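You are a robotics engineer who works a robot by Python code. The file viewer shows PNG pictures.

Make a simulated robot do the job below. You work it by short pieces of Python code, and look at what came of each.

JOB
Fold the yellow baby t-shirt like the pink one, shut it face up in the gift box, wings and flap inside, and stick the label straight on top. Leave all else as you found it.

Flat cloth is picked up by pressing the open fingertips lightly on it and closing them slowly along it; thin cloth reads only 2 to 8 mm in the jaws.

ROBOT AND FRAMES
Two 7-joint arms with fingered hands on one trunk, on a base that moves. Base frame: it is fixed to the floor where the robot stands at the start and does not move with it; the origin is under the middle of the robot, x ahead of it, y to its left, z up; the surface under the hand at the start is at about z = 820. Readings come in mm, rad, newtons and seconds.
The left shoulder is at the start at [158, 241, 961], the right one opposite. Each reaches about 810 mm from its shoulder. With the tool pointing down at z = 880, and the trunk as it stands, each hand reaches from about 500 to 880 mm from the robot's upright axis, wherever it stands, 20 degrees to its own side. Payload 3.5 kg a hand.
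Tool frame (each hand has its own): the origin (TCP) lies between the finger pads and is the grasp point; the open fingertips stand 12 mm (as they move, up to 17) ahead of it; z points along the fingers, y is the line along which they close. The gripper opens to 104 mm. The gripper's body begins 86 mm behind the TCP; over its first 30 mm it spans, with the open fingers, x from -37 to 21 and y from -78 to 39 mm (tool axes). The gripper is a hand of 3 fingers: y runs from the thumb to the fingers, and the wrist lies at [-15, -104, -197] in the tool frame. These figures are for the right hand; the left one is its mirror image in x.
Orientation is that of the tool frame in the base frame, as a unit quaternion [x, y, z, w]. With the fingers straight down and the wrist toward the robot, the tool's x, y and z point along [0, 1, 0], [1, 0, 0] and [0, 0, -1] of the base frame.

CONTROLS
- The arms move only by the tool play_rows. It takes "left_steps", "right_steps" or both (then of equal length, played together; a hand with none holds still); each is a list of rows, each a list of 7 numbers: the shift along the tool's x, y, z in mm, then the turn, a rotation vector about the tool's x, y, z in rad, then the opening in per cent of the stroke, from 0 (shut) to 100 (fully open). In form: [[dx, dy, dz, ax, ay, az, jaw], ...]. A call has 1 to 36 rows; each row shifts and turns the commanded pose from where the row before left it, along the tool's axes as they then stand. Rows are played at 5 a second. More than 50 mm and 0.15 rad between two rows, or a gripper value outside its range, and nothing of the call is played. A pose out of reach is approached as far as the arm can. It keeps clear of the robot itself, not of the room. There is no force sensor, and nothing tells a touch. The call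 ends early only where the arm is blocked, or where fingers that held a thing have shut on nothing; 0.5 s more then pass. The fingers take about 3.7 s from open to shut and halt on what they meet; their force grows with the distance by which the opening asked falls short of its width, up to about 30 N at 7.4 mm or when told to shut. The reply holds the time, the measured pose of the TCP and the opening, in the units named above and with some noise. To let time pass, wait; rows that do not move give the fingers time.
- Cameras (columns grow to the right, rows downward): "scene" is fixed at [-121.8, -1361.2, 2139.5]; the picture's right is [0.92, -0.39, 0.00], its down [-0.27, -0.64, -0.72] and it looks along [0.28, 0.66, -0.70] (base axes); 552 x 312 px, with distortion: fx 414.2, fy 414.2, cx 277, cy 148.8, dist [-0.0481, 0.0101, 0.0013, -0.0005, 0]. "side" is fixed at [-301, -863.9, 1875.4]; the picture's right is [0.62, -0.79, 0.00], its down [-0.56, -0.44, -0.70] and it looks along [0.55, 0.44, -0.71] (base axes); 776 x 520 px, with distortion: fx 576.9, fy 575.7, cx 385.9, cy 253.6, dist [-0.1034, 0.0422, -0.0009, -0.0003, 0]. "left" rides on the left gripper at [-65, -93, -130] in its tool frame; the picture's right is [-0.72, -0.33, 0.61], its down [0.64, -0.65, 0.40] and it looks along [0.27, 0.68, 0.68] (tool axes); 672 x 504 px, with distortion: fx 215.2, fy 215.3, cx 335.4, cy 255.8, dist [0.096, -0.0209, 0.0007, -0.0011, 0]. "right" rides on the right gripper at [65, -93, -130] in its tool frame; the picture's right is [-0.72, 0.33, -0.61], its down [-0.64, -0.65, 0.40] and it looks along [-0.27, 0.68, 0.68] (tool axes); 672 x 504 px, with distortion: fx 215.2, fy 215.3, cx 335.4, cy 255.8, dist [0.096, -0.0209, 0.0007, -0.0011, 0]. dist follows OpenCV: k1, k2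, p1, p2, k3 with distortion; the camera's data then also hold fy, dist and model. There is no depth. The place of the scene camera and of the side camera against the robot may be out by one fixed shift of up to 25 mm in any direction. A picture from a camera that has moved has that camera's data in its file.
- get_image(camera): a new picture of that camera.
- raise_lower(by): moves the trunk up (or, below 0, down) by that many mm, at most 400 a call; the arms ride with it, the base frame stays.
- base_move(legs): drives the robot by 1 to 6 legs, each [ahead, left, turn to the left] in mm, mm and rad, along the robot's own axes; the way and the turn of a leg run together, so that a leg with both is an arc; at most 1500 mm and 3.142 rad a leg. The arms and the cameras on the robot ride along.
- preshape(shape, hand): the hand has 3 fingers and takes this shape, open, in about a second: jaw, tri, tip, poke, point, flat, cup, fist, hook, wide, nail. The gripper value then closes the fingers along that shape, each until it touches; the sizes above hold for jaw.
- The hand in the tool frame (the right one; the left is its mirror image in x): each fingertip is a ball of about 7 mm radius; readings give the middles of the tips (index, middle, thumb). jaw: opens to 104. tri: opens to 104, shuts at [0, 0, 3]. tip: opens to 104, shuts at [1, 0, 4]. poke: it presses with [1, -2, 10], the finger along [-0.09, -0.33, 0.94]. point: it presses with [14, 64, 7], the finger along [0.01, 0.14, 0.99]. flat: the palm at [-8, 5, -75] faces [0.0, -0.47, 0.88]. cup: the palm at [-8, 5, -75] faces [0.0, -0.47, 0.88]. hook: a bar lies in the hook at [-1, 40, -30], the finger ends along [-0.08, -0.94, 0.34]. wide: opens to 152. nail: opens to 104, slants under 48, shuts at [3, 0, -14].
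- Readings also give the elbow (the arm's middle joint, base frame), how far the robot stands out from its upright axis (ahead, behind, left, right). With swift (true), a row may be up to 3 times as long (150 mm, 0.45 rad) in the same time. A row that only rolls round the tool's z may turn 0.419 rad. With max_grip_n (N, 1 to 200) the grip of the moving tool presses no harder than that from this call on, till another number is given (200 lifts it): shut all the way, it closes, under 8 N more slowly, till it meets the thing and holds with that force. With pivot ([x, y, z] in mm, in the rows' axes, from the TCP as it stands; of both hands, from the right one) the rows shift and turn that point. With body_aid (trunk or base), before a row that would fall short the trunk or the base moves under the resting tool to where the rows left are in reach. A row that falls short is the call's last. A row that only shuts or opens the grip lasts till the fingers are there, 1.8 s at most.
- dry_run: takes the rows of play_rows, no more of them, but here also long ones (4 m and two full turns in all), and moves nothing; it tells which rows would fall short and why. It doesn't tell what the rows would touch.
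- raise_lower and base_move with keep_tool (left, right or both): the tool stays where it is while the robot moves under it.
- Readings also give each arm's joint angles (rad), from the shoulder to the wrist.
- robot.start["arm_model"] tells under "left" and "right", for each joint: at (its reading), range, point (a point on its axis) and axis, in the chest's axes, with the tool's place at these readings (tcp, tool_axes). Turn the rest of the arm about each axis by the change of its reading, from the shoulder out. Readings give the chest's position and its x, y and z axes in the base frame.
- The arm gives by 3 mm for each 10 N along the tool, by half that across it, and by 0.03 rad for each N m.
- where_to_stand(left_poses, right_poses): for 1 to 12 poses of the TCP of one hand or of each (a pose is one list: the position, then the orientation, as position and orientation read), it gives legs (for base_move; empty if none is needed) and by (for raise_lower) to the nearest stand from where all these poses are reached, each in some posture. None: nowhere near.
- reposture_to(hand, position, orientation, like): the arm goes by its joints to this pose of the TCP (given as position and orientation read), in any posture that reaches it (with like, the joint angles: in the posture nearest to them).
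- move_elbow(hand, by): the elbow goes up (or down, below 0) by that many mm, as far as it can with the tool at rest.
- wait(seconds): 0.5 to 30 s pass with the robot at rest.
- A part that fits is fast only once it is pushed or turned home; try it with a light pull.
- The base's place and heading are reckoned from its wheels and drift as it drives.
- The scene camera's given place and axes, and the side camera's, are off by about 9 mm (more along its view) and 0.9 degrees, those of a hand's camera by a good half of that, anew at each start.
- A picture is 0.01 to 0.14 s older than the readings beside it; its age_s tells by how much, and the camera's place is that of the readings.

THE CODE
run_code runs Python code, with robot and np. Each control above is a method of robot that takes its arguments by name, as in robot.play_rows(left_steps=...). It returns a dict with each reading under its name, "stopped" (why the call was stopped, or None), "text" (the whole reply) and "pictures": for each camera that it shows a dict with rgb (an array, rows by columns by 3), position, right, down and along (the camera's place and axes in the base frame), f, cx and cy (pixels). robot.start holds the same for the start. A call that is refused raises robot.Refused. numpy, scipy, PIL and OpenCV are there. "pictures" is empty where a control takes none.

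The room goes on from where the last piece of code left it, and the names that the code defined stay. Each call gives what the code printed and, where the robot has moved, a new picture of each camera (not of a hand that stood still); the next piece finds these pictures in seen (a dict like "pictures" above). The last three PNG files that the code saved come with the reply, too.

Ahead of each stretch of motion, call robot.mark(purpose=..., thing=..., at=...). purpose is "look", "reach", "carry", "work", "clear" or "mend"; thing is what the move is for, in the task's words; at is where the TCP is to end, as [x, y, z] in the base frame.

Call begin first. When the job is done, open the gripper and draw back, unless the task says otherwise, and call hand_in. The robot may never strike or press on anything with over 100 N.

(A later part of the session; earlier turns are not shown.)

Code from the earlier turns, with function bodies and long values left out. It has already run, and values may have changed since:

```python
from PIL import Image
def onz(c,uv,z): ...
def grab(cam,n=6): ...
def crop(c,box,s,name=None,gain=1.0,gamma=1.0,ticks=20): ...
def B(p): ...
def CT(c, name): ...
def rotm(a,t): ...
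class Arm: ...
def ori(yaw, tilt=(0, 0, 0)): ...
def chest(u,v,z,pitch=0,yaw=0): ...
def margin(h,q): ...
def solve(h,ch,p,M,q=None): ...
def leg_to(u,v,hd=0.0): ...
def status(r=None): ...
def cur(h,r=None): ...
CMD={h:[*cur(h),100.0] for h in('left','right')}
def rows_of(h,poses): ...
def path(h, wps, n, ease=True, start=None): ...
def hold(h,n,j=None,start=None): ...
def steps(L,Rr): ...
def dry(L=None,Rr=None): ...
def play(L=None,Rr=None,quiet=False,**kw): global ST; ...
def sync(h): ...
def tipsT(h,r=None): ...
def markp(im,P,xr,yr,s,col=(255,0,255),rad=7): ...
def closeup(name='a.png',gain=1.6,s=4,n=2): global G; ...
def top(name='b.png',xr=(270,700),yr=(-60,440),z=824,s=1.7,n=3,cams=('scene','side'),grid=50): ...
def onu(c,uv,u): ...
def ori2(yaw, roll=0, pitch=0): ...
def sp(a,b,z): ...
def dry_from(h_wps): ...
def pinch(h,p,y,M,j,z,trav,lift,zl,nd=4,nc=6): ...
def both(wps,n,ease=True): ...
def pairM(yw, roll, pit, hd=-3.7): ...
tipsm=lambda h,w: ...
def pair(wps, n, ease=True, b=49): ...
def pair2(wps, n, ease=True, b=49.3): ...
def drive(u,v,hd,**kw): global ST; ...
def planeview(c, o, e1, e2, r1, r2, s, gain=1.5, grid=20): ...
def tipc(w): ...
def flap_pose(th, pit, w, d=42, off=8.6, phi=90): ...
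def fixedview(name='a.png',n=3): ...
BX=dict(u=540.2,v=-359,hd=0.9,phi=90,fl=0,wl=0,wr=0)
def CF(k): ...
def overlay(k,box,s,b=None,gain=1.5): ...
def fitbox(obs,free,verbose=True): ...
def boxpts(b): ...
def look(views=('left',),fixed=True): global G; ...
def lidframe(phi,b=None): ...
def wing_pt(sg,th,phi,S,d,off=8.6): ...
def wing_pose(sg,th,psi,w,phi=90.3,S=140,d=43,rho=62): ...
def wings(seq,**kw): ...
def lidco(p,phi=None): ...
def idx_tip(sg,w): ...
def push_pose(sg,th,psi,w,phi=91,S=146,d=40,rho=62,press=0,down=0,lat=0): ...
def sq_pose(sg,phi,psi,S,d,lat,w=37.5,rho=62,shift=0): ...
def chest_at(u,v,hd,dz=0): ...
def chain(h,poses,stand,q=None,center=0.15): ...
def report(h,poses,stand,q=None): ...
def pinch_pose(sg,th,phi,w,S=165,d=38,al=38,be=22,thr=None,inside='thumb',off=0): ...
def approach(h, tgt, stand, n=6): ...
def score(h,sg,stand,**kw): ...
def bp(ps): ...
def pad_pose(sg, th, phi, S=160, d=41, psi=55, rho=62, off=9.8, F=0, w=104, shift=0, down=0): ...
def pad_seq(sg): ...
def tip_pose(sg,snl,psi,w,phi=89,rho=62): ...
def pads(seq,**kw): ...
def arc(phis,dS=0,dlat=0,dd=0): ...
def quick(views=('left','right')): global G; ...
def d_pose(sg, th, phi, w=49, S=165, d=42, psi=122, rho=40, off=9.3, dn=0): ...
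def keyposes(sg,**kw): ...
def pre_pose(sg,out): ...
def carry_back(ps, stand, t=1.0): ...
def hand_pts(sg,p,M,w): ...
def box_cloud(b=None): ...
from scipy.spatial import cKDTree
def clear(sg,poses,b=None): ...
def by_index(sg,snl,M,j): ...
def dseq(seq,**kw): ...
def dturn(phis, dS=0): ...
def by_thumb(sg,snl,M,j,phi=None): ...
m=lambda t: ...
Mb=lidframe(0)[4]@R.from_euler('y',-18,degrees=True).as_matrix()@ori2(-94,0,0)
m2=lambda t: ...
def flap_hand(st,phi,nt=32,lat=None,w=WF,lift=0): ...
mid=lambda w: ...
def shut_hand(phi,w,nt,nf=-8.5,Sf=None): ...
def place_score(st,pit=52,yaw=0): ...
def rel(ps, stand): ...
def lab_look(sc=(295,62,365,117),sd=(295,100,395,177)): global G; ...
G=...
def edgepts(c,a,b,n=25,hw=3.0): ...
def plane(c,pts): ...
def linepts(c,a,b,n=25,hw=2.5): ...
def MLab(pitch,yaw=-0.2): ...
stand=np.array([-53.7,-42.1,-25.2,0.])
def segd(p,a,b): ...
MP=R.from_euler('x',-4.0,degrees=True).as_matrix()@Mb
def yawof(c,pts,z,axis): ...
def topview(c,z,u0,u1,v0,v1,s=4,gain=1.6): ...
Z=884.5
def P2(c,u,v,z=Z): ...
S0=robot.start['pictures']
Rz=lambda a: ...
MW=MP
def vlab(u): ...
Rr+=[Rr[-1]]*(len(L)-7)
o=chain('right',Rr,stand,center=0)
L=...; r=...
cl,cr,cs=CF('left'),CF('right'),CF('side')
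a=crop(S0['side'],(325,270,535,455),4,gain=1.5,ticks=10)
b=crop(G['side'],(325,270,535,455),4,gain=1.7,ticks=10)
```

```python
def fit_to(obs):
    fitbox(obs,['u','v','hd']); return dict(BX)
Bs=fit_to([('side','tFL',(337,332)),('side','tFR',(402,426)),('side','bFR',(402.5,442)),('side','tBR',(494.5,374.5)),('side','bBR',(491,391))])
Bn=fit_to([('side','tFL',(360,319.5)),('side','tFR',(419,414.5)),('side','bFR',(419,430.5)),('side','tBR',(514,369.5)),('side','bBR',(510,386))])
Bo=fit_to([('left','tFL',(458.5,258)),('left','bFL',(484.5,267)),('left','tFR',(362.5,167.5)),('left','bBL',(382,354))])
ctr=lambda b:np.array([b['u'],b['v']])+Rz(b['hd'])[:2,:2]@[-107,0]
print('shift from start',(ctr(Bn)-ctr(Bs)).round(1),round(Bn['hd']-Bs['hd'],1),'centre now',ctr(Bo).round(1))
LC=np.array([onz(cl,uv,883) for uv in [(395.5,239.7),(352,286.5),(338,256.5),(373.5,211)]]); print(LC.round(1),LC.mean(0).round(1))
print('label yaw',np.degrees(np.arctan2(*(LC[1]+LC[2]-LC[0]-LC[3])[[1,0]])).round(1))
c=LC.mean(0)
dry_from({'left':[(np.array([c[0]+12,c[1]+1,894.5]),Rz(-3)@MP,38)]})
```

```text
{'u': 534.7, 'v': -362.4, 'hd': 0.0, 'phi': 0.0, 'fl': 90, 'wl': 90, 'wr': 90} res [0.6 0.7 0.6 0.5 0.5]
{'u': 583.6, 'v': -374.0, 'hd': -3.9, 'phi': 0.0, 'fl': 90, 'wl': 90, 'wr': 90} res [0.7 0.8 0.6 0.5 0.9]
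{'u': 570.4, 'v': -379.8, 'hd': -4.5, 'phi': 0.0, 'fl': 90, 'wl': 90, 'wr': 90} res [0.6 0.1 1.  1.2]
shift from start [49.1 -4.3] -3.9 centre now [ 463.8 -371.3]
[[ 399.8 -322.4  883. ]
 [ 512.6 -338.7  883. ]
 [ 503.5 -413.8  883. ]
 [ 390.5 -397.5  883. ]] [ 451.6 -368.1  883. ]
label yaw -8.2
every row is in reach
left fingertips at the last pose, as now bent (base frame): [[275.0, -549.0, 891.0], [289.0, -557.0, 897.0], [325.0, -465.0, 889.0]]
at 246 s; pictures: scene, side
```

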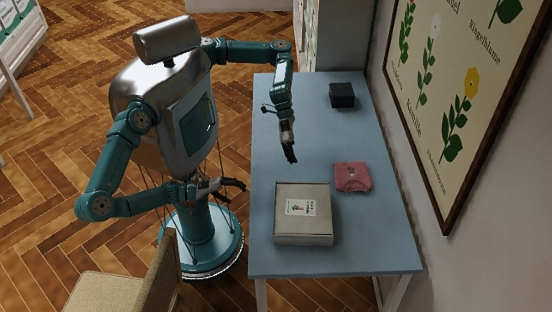

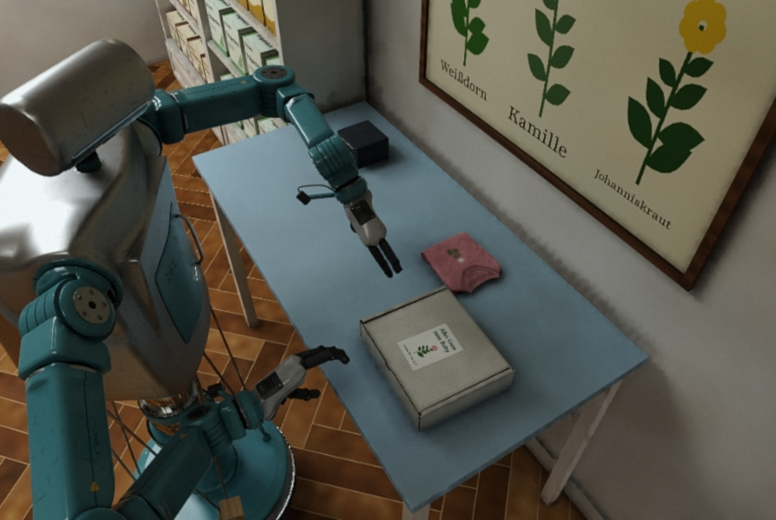

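```python
M2=Rz(-3.5)@MP
robot.mark(purpose='mend',thing='label and gift box',at=B(np.array([412,-364,897.])).round().tolist())
L=path('left',[((445,-310,975),MP,52,4),((459,-364,918),M2,38,8),((461,-367.8,902),M2,38,9.7),((461,-367.8,893.3),M2,38,11.5)],11,ease=False)
L+=[L[-1]]*2
L+=path('left',[((411,-363.5,893.3),Rz(3.9)@M2,38)],7,start=list(L[-1]))
r=dry(L,None)
if 'every row is in reach' in r['text']:
    play(L,None)
    for k in ('left','right','side'): G[k]=grab(k,12)
    Image.fromarray(topview(CF('left'),883.5,285,595,-510,-220,s=3.5,gain=1.3)).save('tv.png')
    Image.fromarray(topview(CF('side'),Z,285,605,-510,-220,s=3.5,gain=1.3)).save('tv2.png')
```

```text
left_steps 20 max step 32.6 0.018
every row is in reach
left fingertips at the last pose, as now bent (base frame): [[230.0, -529.0, 890.0], [244.0, -536.0, 895.0], [274.0, -441.0, 888.0]]
left err [ 0.3 -2.   3.3] [ 0.2 -0.3 -0.1]
t 250.9 stopped None base [-54.  -42.6] -25.2 chest [ -23.  -56. 1255.]
  left [ 411.3 -365.5  896.6] y [-0.06 -1.    0.04] z [ 0.32 -0.06 -0.95] w 39.6 tips [[-5.8, 26.5, 3.6], [10.9, 27.3, 4.3], [0.1, -27.2, 2.3]] q [ 1.31  0.06 -1.63  1.18  0.89 -0.68  0.09] elb [ 350.   21. 1148.]
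  right [ 215.  -384.9  994.6] y [ 0.62 -0.    0.79] z [ 0.79 -0.   -0.62] w 78.7 tips [[6.0, 46.2, 3.7], [-11.5, 45.5, 4.2], [0.4, -47.2, 3.5]] q [ 0.65  1.34 -1.56  2.38 -1.29 -0.89  2.13] elb [-184. -564. 1172.]
at 251 s; pictures: scene, left, side, tv.png, tv2.png
```

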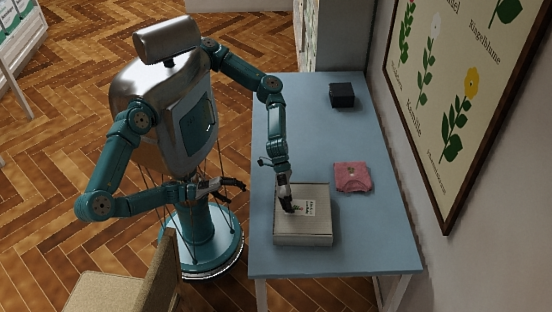

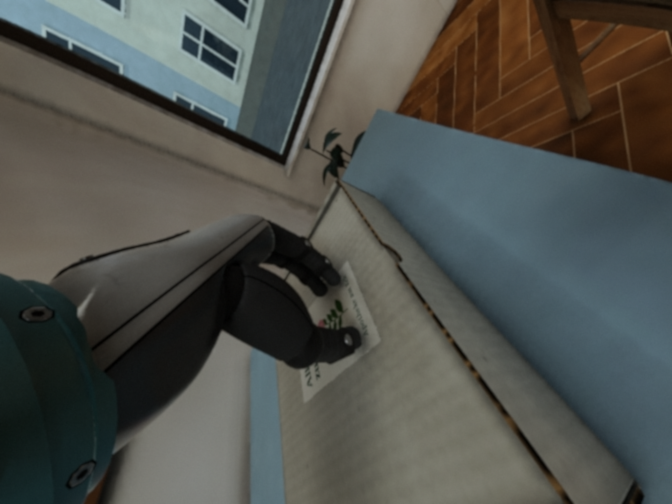

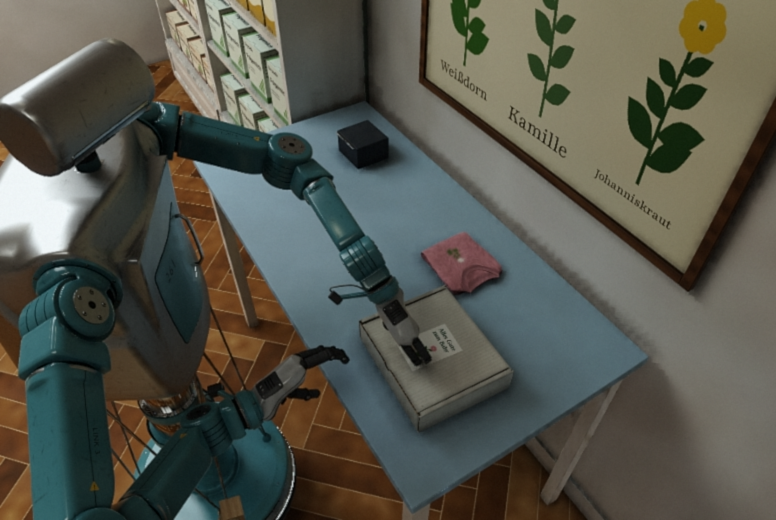

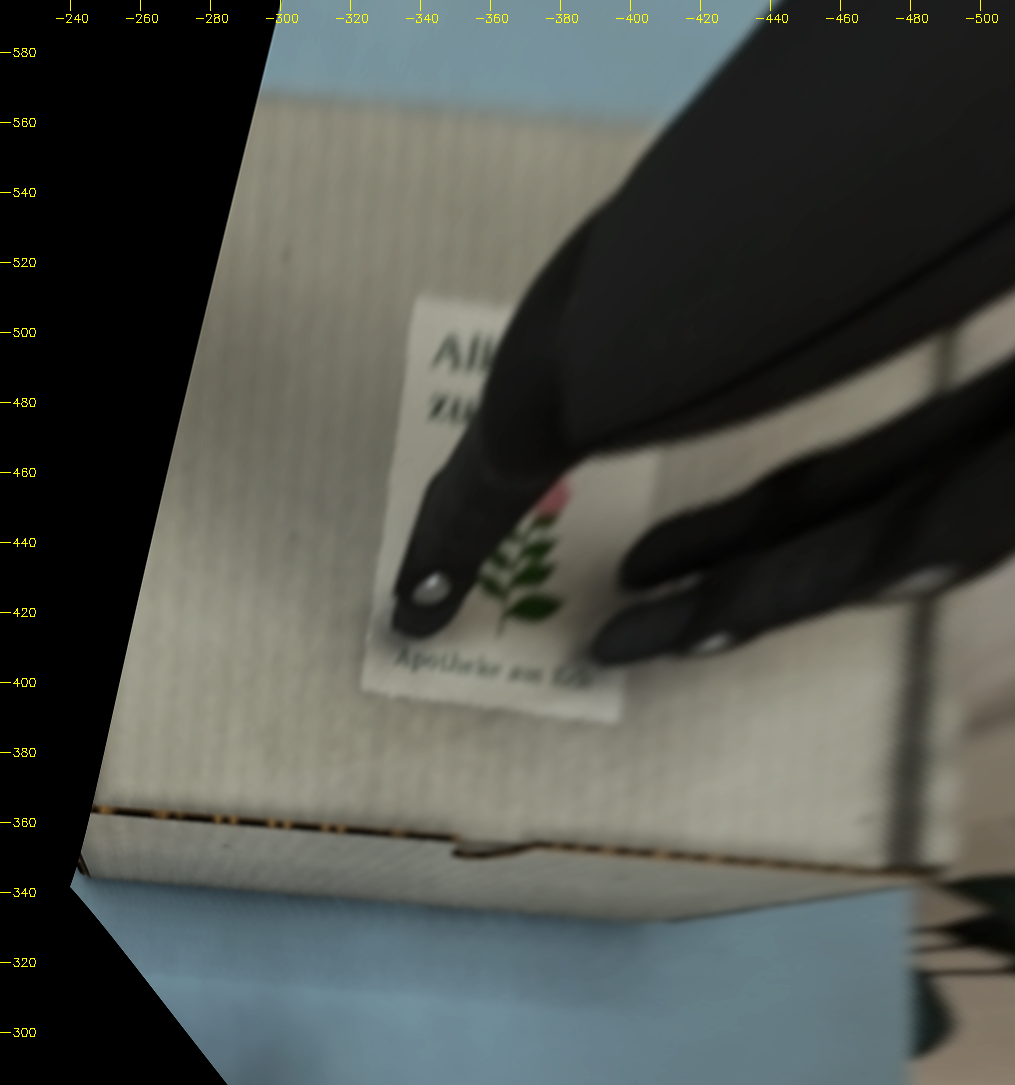

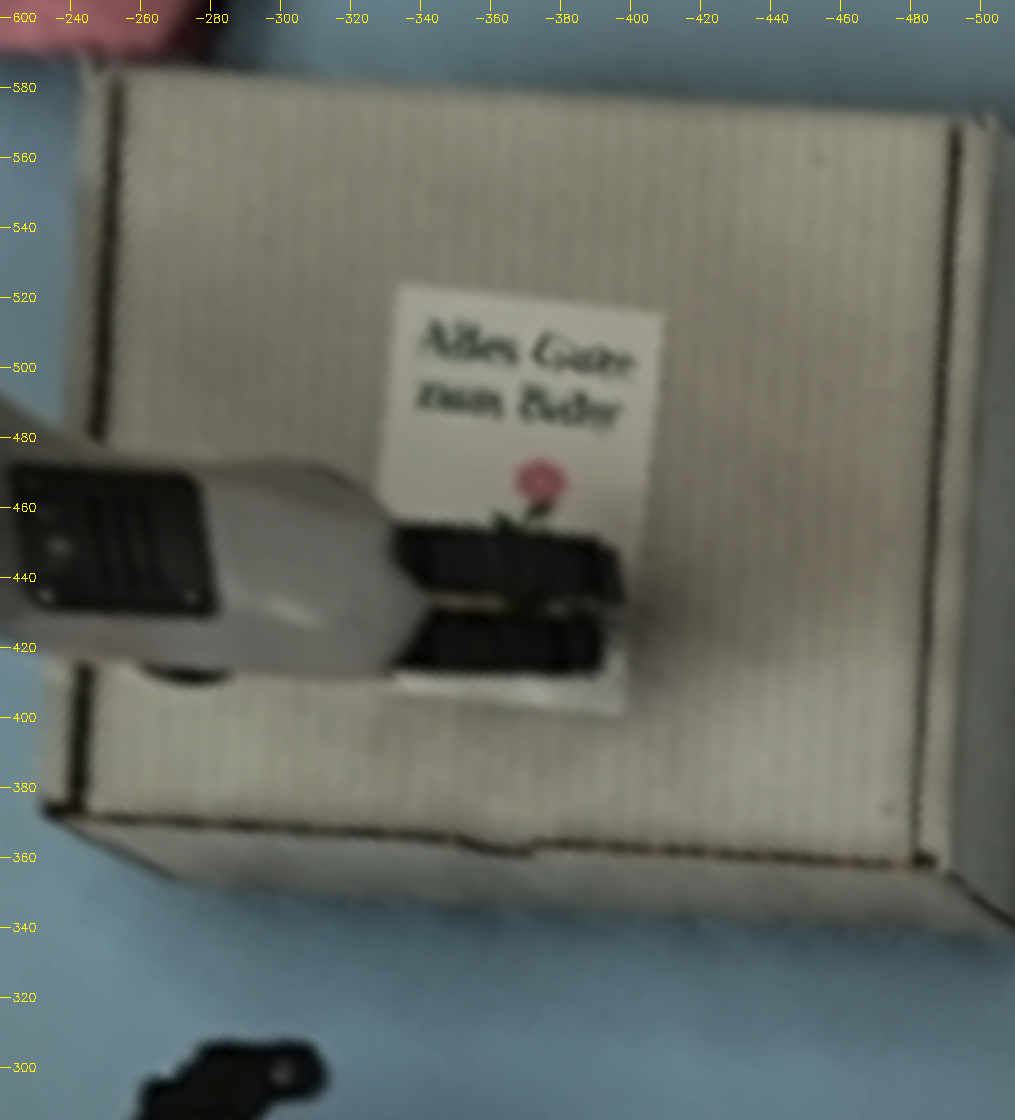

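```python
M3=Rz(7.5)@MP
robot.mark(purpose='mend',thing='gift box',at=B(np.array([319,-361,896.])).round().tolist())
L=path('left',[((392,-362.5,893.5),Rz(2.5)@MP,38,2),((368,-362,894.3),M3,38,5),((317,-359.5,894.3),M3,38,12)],12)
Rr=path('right',[((192,-480,1002),ori2(-26,0,52),75)],6); Rr+=[Rr[-1]]*(len(L)-6)
def full(sg,p,M,w):
    body=np.array([[x*-sg,y,z] for x in(-37,21) for y in(-78,-20,39) for z in(-86,-116)]+[[15*sg,-104+dy,-197+dz] for dy in(-45,0,45) for dz in (0,40)])
    return np.vstack([hand_pts(sg,p,M,w),body@M.T+p])
print([int(cKDTree(full(1,a[0],a[1],40)).query(full(-1,b[0],b[1],b[2]))[0].min()) for a,b in zip(L,Rr)])
o=chain('right',Rr,stand,center=0); print(o[-1][2][3].round(0),o[-1][2][5].round(0),o[-1][0].round(2),o[-1][1])
r=dry(L,Rr)
if 'every row is in reach' in r['text']:
    play(L,Rr)
    for k in ('left','side'): G[k]=grab(k,12)
    Image.fromarray(topview(CF('side'),Z,285,605,-510,-220,s=3.5,gain=1.3)).save('tv2.png')
```

```text
[108, 106, 109, 115, 122, 127, 121, 116, 112, 109, 107, 105]
[-191. -562. 1179.] [ -12. -397. 1041.] [ 0.61  1.37 -1.52  2.42 -1.05 -1.29  2.02] 0.000842436978369114
left_steps 12 max step 9.5 0.035
right_steps 12 max step 20.0 0.092
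every row is in reach
left fingertips at the last pose, as now bent (base frame): [[155.0, -474.0, 890.0], [170.0, -479.0, 895.0], [176.0, -423.0, 890.0]]
right fingertips at the last pose, as now bent (base frame): [[33.0, -536.0, 1035.0], [21.0, -548.0, 1035.0], [-11.0, -498.0, 963.0]]
left err [-1.9 -1.7  1.1] [-0.2  0.2 -0.1]
right err [-0.6 -0.6 -0.6] [ 0.2 -0.1 -0. ]
t 253.7 stopped None base [-54.  -42.6] -25.2 chest [ -23.  -56. 1256.]
  left [ 315.1 -361.2  895.4] y [ 0.07 -1.    0.05] z [ 0.31 -0.03 -0.95] w 39.4 tips [[-5.8, 26.5, 3.6], [10.9, 27.3, 4.3], [-1.1, -28.4, 3.1]] q [ 1.22  0.02 -1.63  1.48  0.5  -0.99  0.56] elb [ 335.   17. 1122.]
  right [ 191.4 -480.6 1001.4] y [ 0.55 -0.27  0.79] z [ 0.71 -0.34 -0.62] w 78.7 tips [[6.0, 46.2, 3.7], [-11.5, 45.5, 4.2], [0.4, -47.2, 3.5]] q [ 0.59  1.37 -1.5   2.41 -1.05 -1.28  2.02] elb [-193. -563. 1178.]
at 254 s; pictures: scene, right, left, side, tv2.png
```

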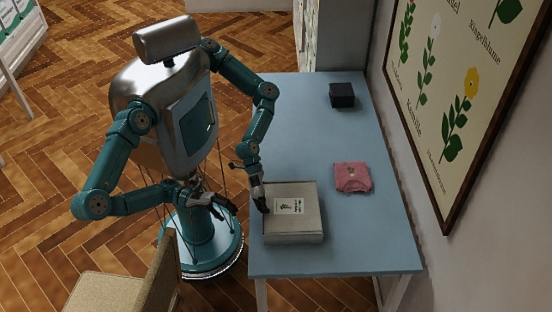

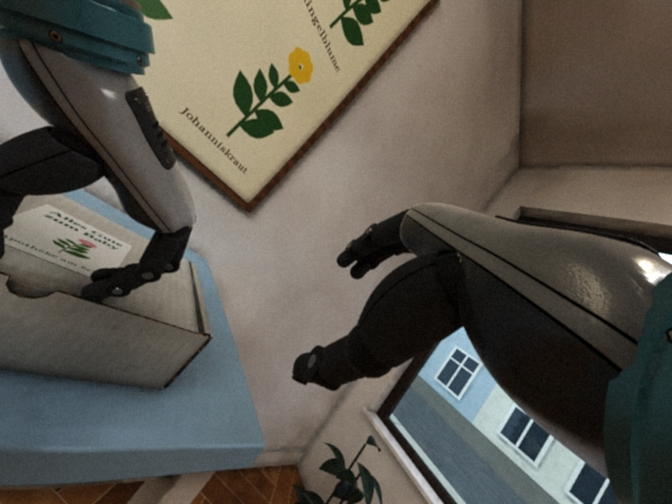

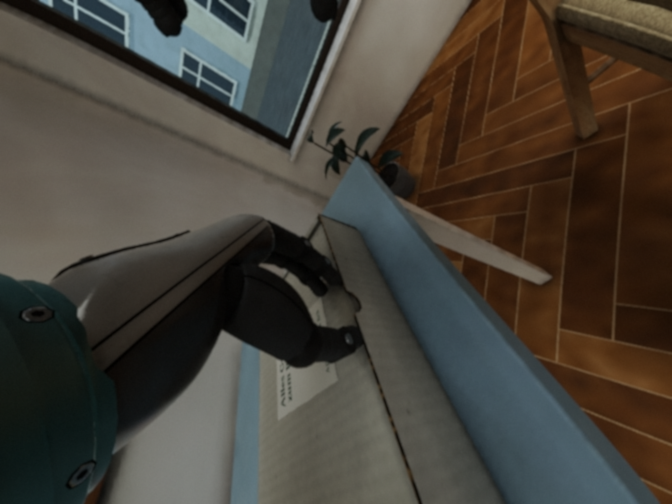

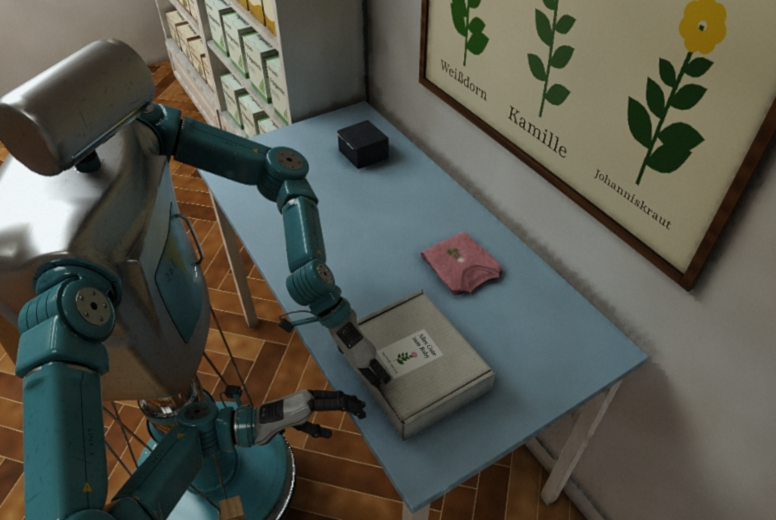

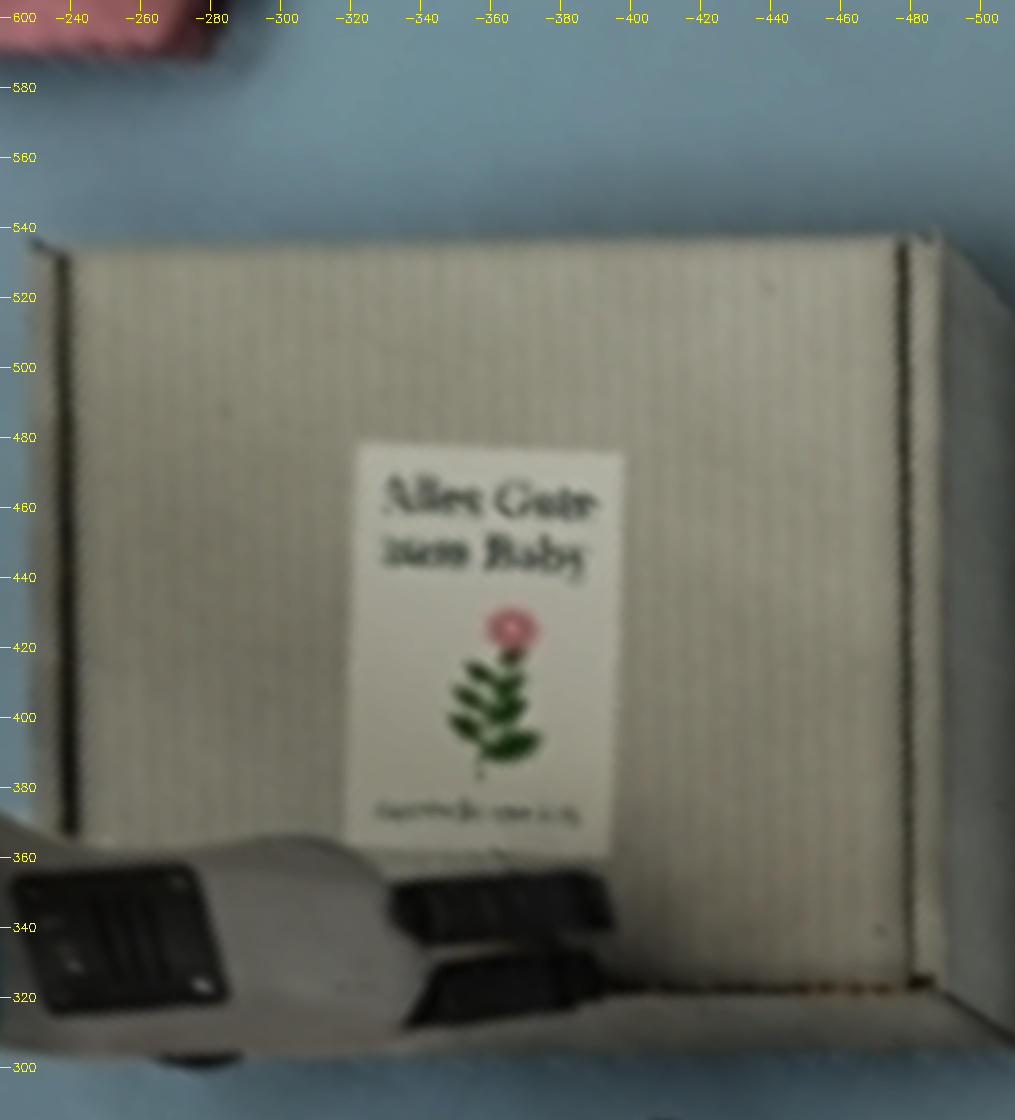

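```python
robot.mark(purpose='clear',thing='gift box',at=B(np.array([385,-200,1040.])).round().tolist())
L=path('left',[((320,-358,918),M3,38,1.6),((345,-305,985),Rz(4)@MP,58,4.8),((385,-200,1040),Mb,85,9)],9)
r=dry(L,None)
if 'every row is in reach' in r['text']:
    play(L,None)
    for k in ('left','right','side','scene'): G[k]=grab(k,16)
    cl,cr,cs=CF('left'),CF('right'),CF('side')
    Image.fromarray(np.hstack([topview(cl,883.5,285,555,-505,-215,s=3.3,gain=1.3),topview(cs,Z,285,555,-505,-215,s=3.3,gain=1.3)])).save('tv.png')
    a=crop(S0['side'],(300,100,540,460),3,gain=1.4); b=crop(G['side'],(300,100,540,460),3,gain=1.5)
    Image.fromarray(np.hstack([a,b])).save('cmp1.png')
    a=crop(S0['scene'],(60,60,430,312),2.6,gain=1.3); b=crop(G['scene'],(60,60,430,312),2.6,gain=1.3)
    Image.fromarray(np.hstack([a,b])).save('cmp2.png')
```

```text
left_steps 9 max step 37.8 0.028
every row is in reach
left fingertips at the last pose, as now bent (base frame): [[272.0, -347.0, 1033.0], [287.0, -354.0, 1039.0], [299.0, -299.0, 1037.0]]
left err [-1.1 -2.   0. ] [-0.3  0.2  0.1]
t 256.1 stopped None base [-54.  -42.6] -25.2 chest [ -22.  -56. 1255.]
  left [ 383.9 -202.  1040. ] y [-0.06 -1.   -0.02] z [ 0.31 -0.   -0.95] w 90.0 tips [[-5.6, 52.1, 3.8], [10.8, 51.1, 3.9], [0.3, -52.5, 2.4]] q [ 1.52  0.61 -1.47  2.05  1.03 -1.09  0.23] elb [ 399.  176. 1218.]
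  right [ 191.6 -481.  1001.3] y [ 0.55 -0.27  0.79] z [ 0.71 -0.34 -0.62] w 78.7 tips [[6.0, 46.2, 3.7], [-11.5, 45.5, 4.2], [0.4, -47.2, 3.5]] q [ 0.59  1.37 -1.5   2.42 -1.05 -1.28  2.02] elb [-193. -563. 1178.]
at 256 s; pictures: scene, left, side, tv.png, cmp1.png, cmp2.png
```

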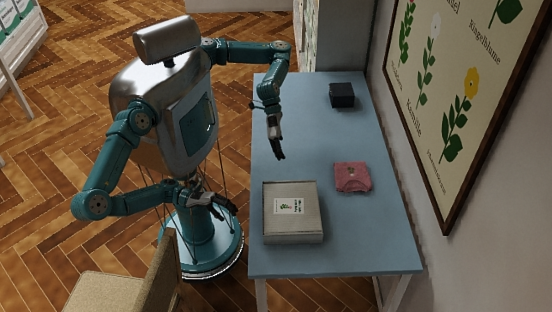

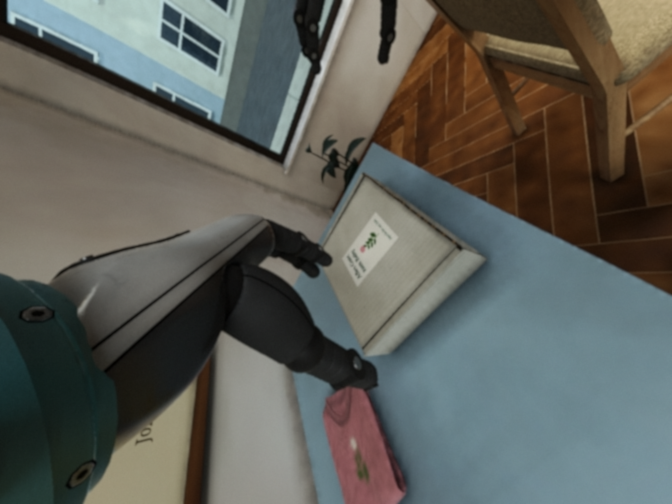

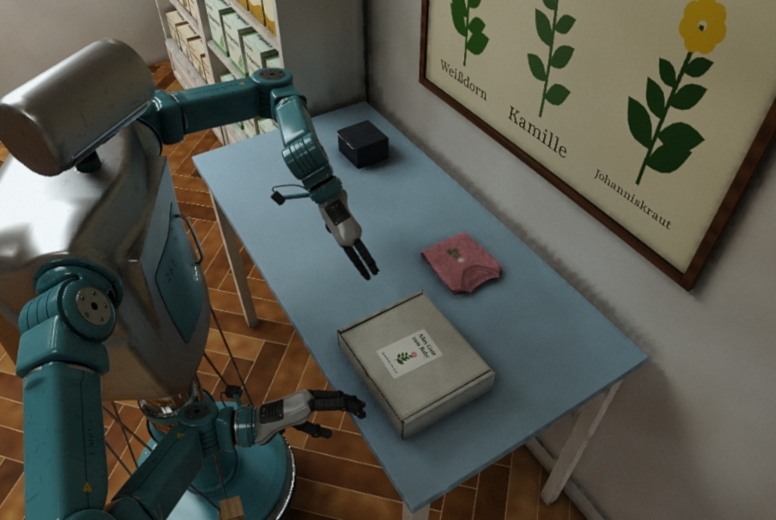

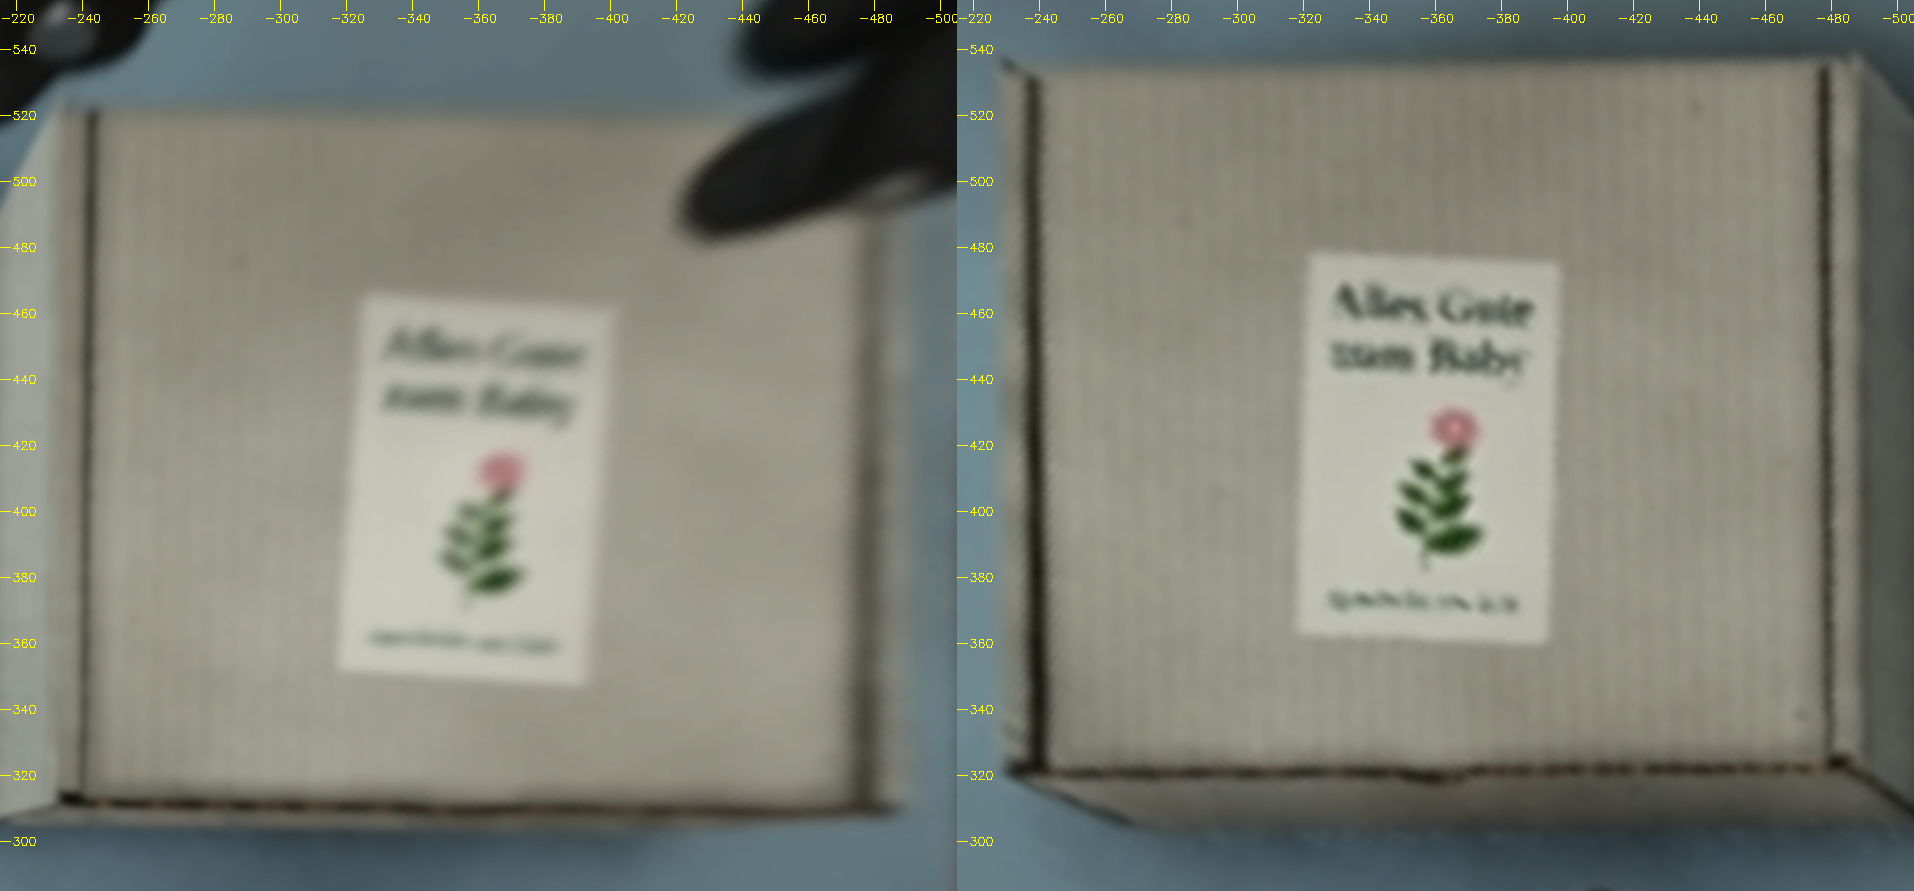

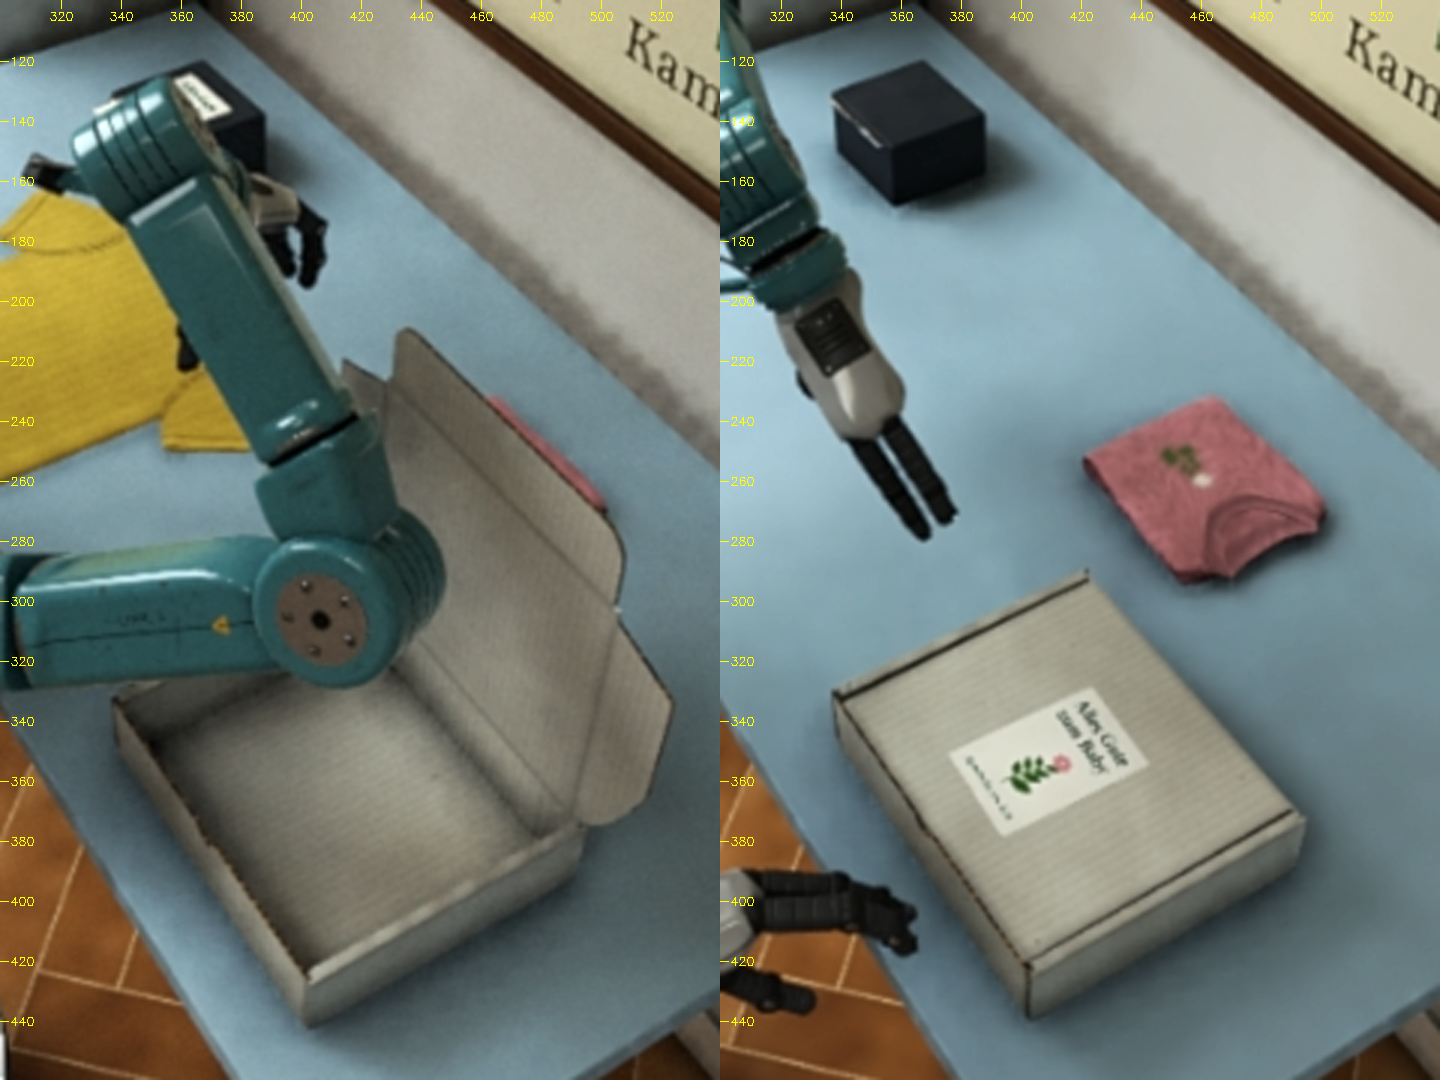

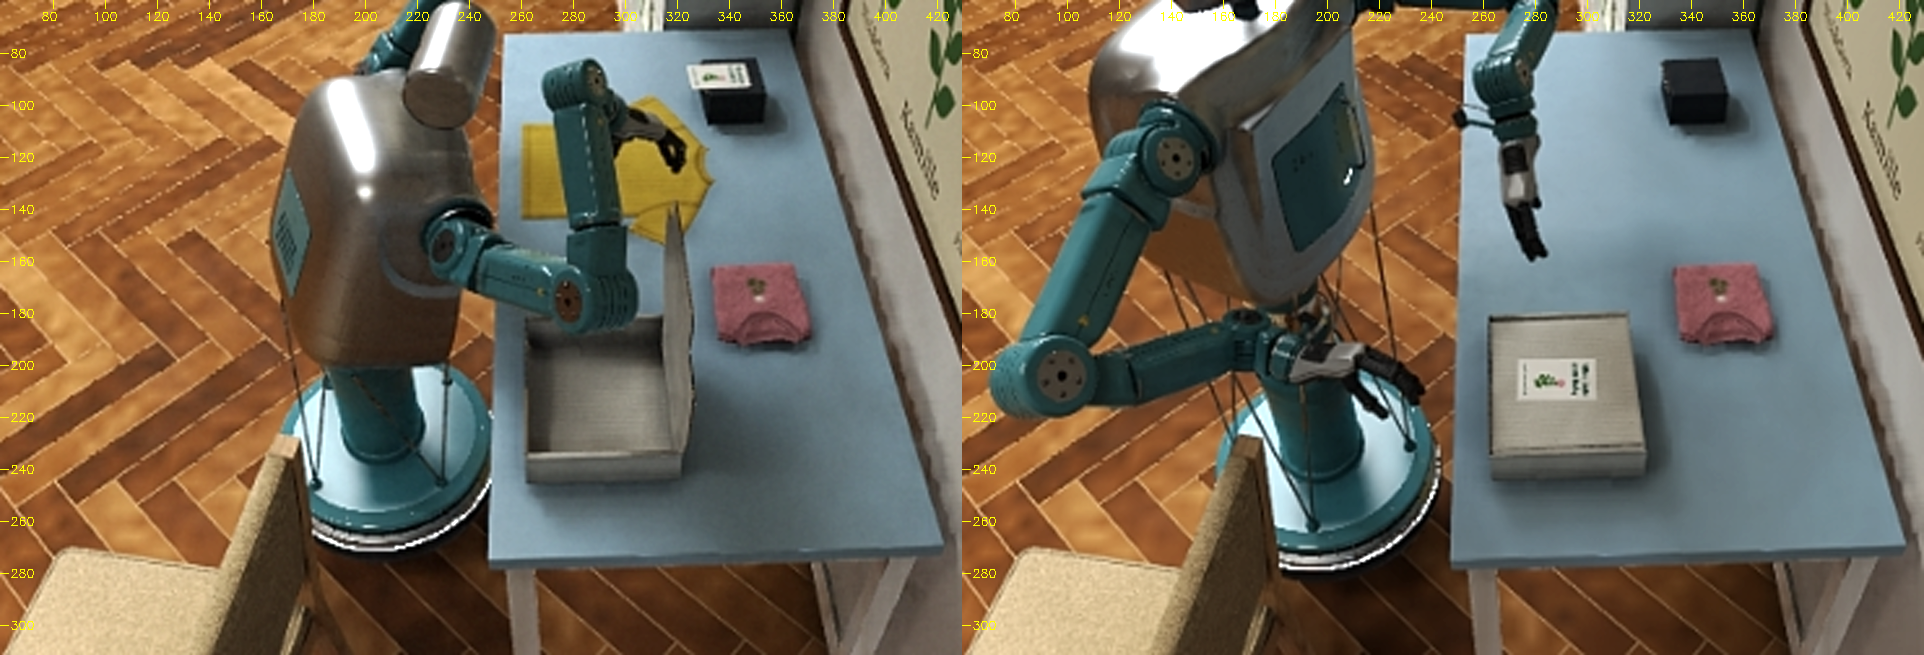

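```python
def yy(c,a,b,ax,line=False,z=Z,hw=2.5):
    f=linepts if line else edgepts
    return yawof(c,f(c,P2(c,*a,z),P2(c,*b,z),hw=hw),z,ax)[0]
lab=[yy(cs,(474,-321.8),(368,-318.2),'u'),yy(cs,(470,-397.5),(365,-394.5),'u'),yy(cs,(478.5,-327),(475.5,-392),'v'),yy(cs,(363,-323),(360,-389),'v')]
box=[yy(cs,(525,-238),(335,-240),'u',True),yy(cs,(528,-478),(335,-480),'u',True),yy(cs,(533.5,-250),(537,-470),'v'),yy(cs,(320.5,-250),(322.5,-470),'v',True)]
print(lab,box,np.mean(lab)-np.mean(box))
Bn=fit_to([('side','tFL',(338,330.5)),('side','tFR',(402.7,423)),('side','bFR',(403,439)),('side','tBR',(494.7,372.5)),('side','bBR',(491.5,388.5))])
print('shift from start',(ctr(Bn)-ctr(Bs)).round(1),round(Bn['hd']-Bs['hd'],1))
```

```text
[np.float64(-1.91), np.float64(-1.85), np.float64(-2.51), np.float64(-2.68)] [np.float64(0.58), np.float64(0.42), np.float64(1.04), np.float64(0.47)] -2.8649999999999998
{'u': 538.9, 'v': -358.4, 'hd': -0.0, 'phi': 0.0, 'fl': 90, 'wl': 90, 'wr': 90} res [1.3 0.8 0.7 1.  0.6]
shift from start [4.2 4.1] -0.1
at 256 s; pictures: none, as the robot has not moved
```

Request:
hand_in()

```text
Handed in.
```

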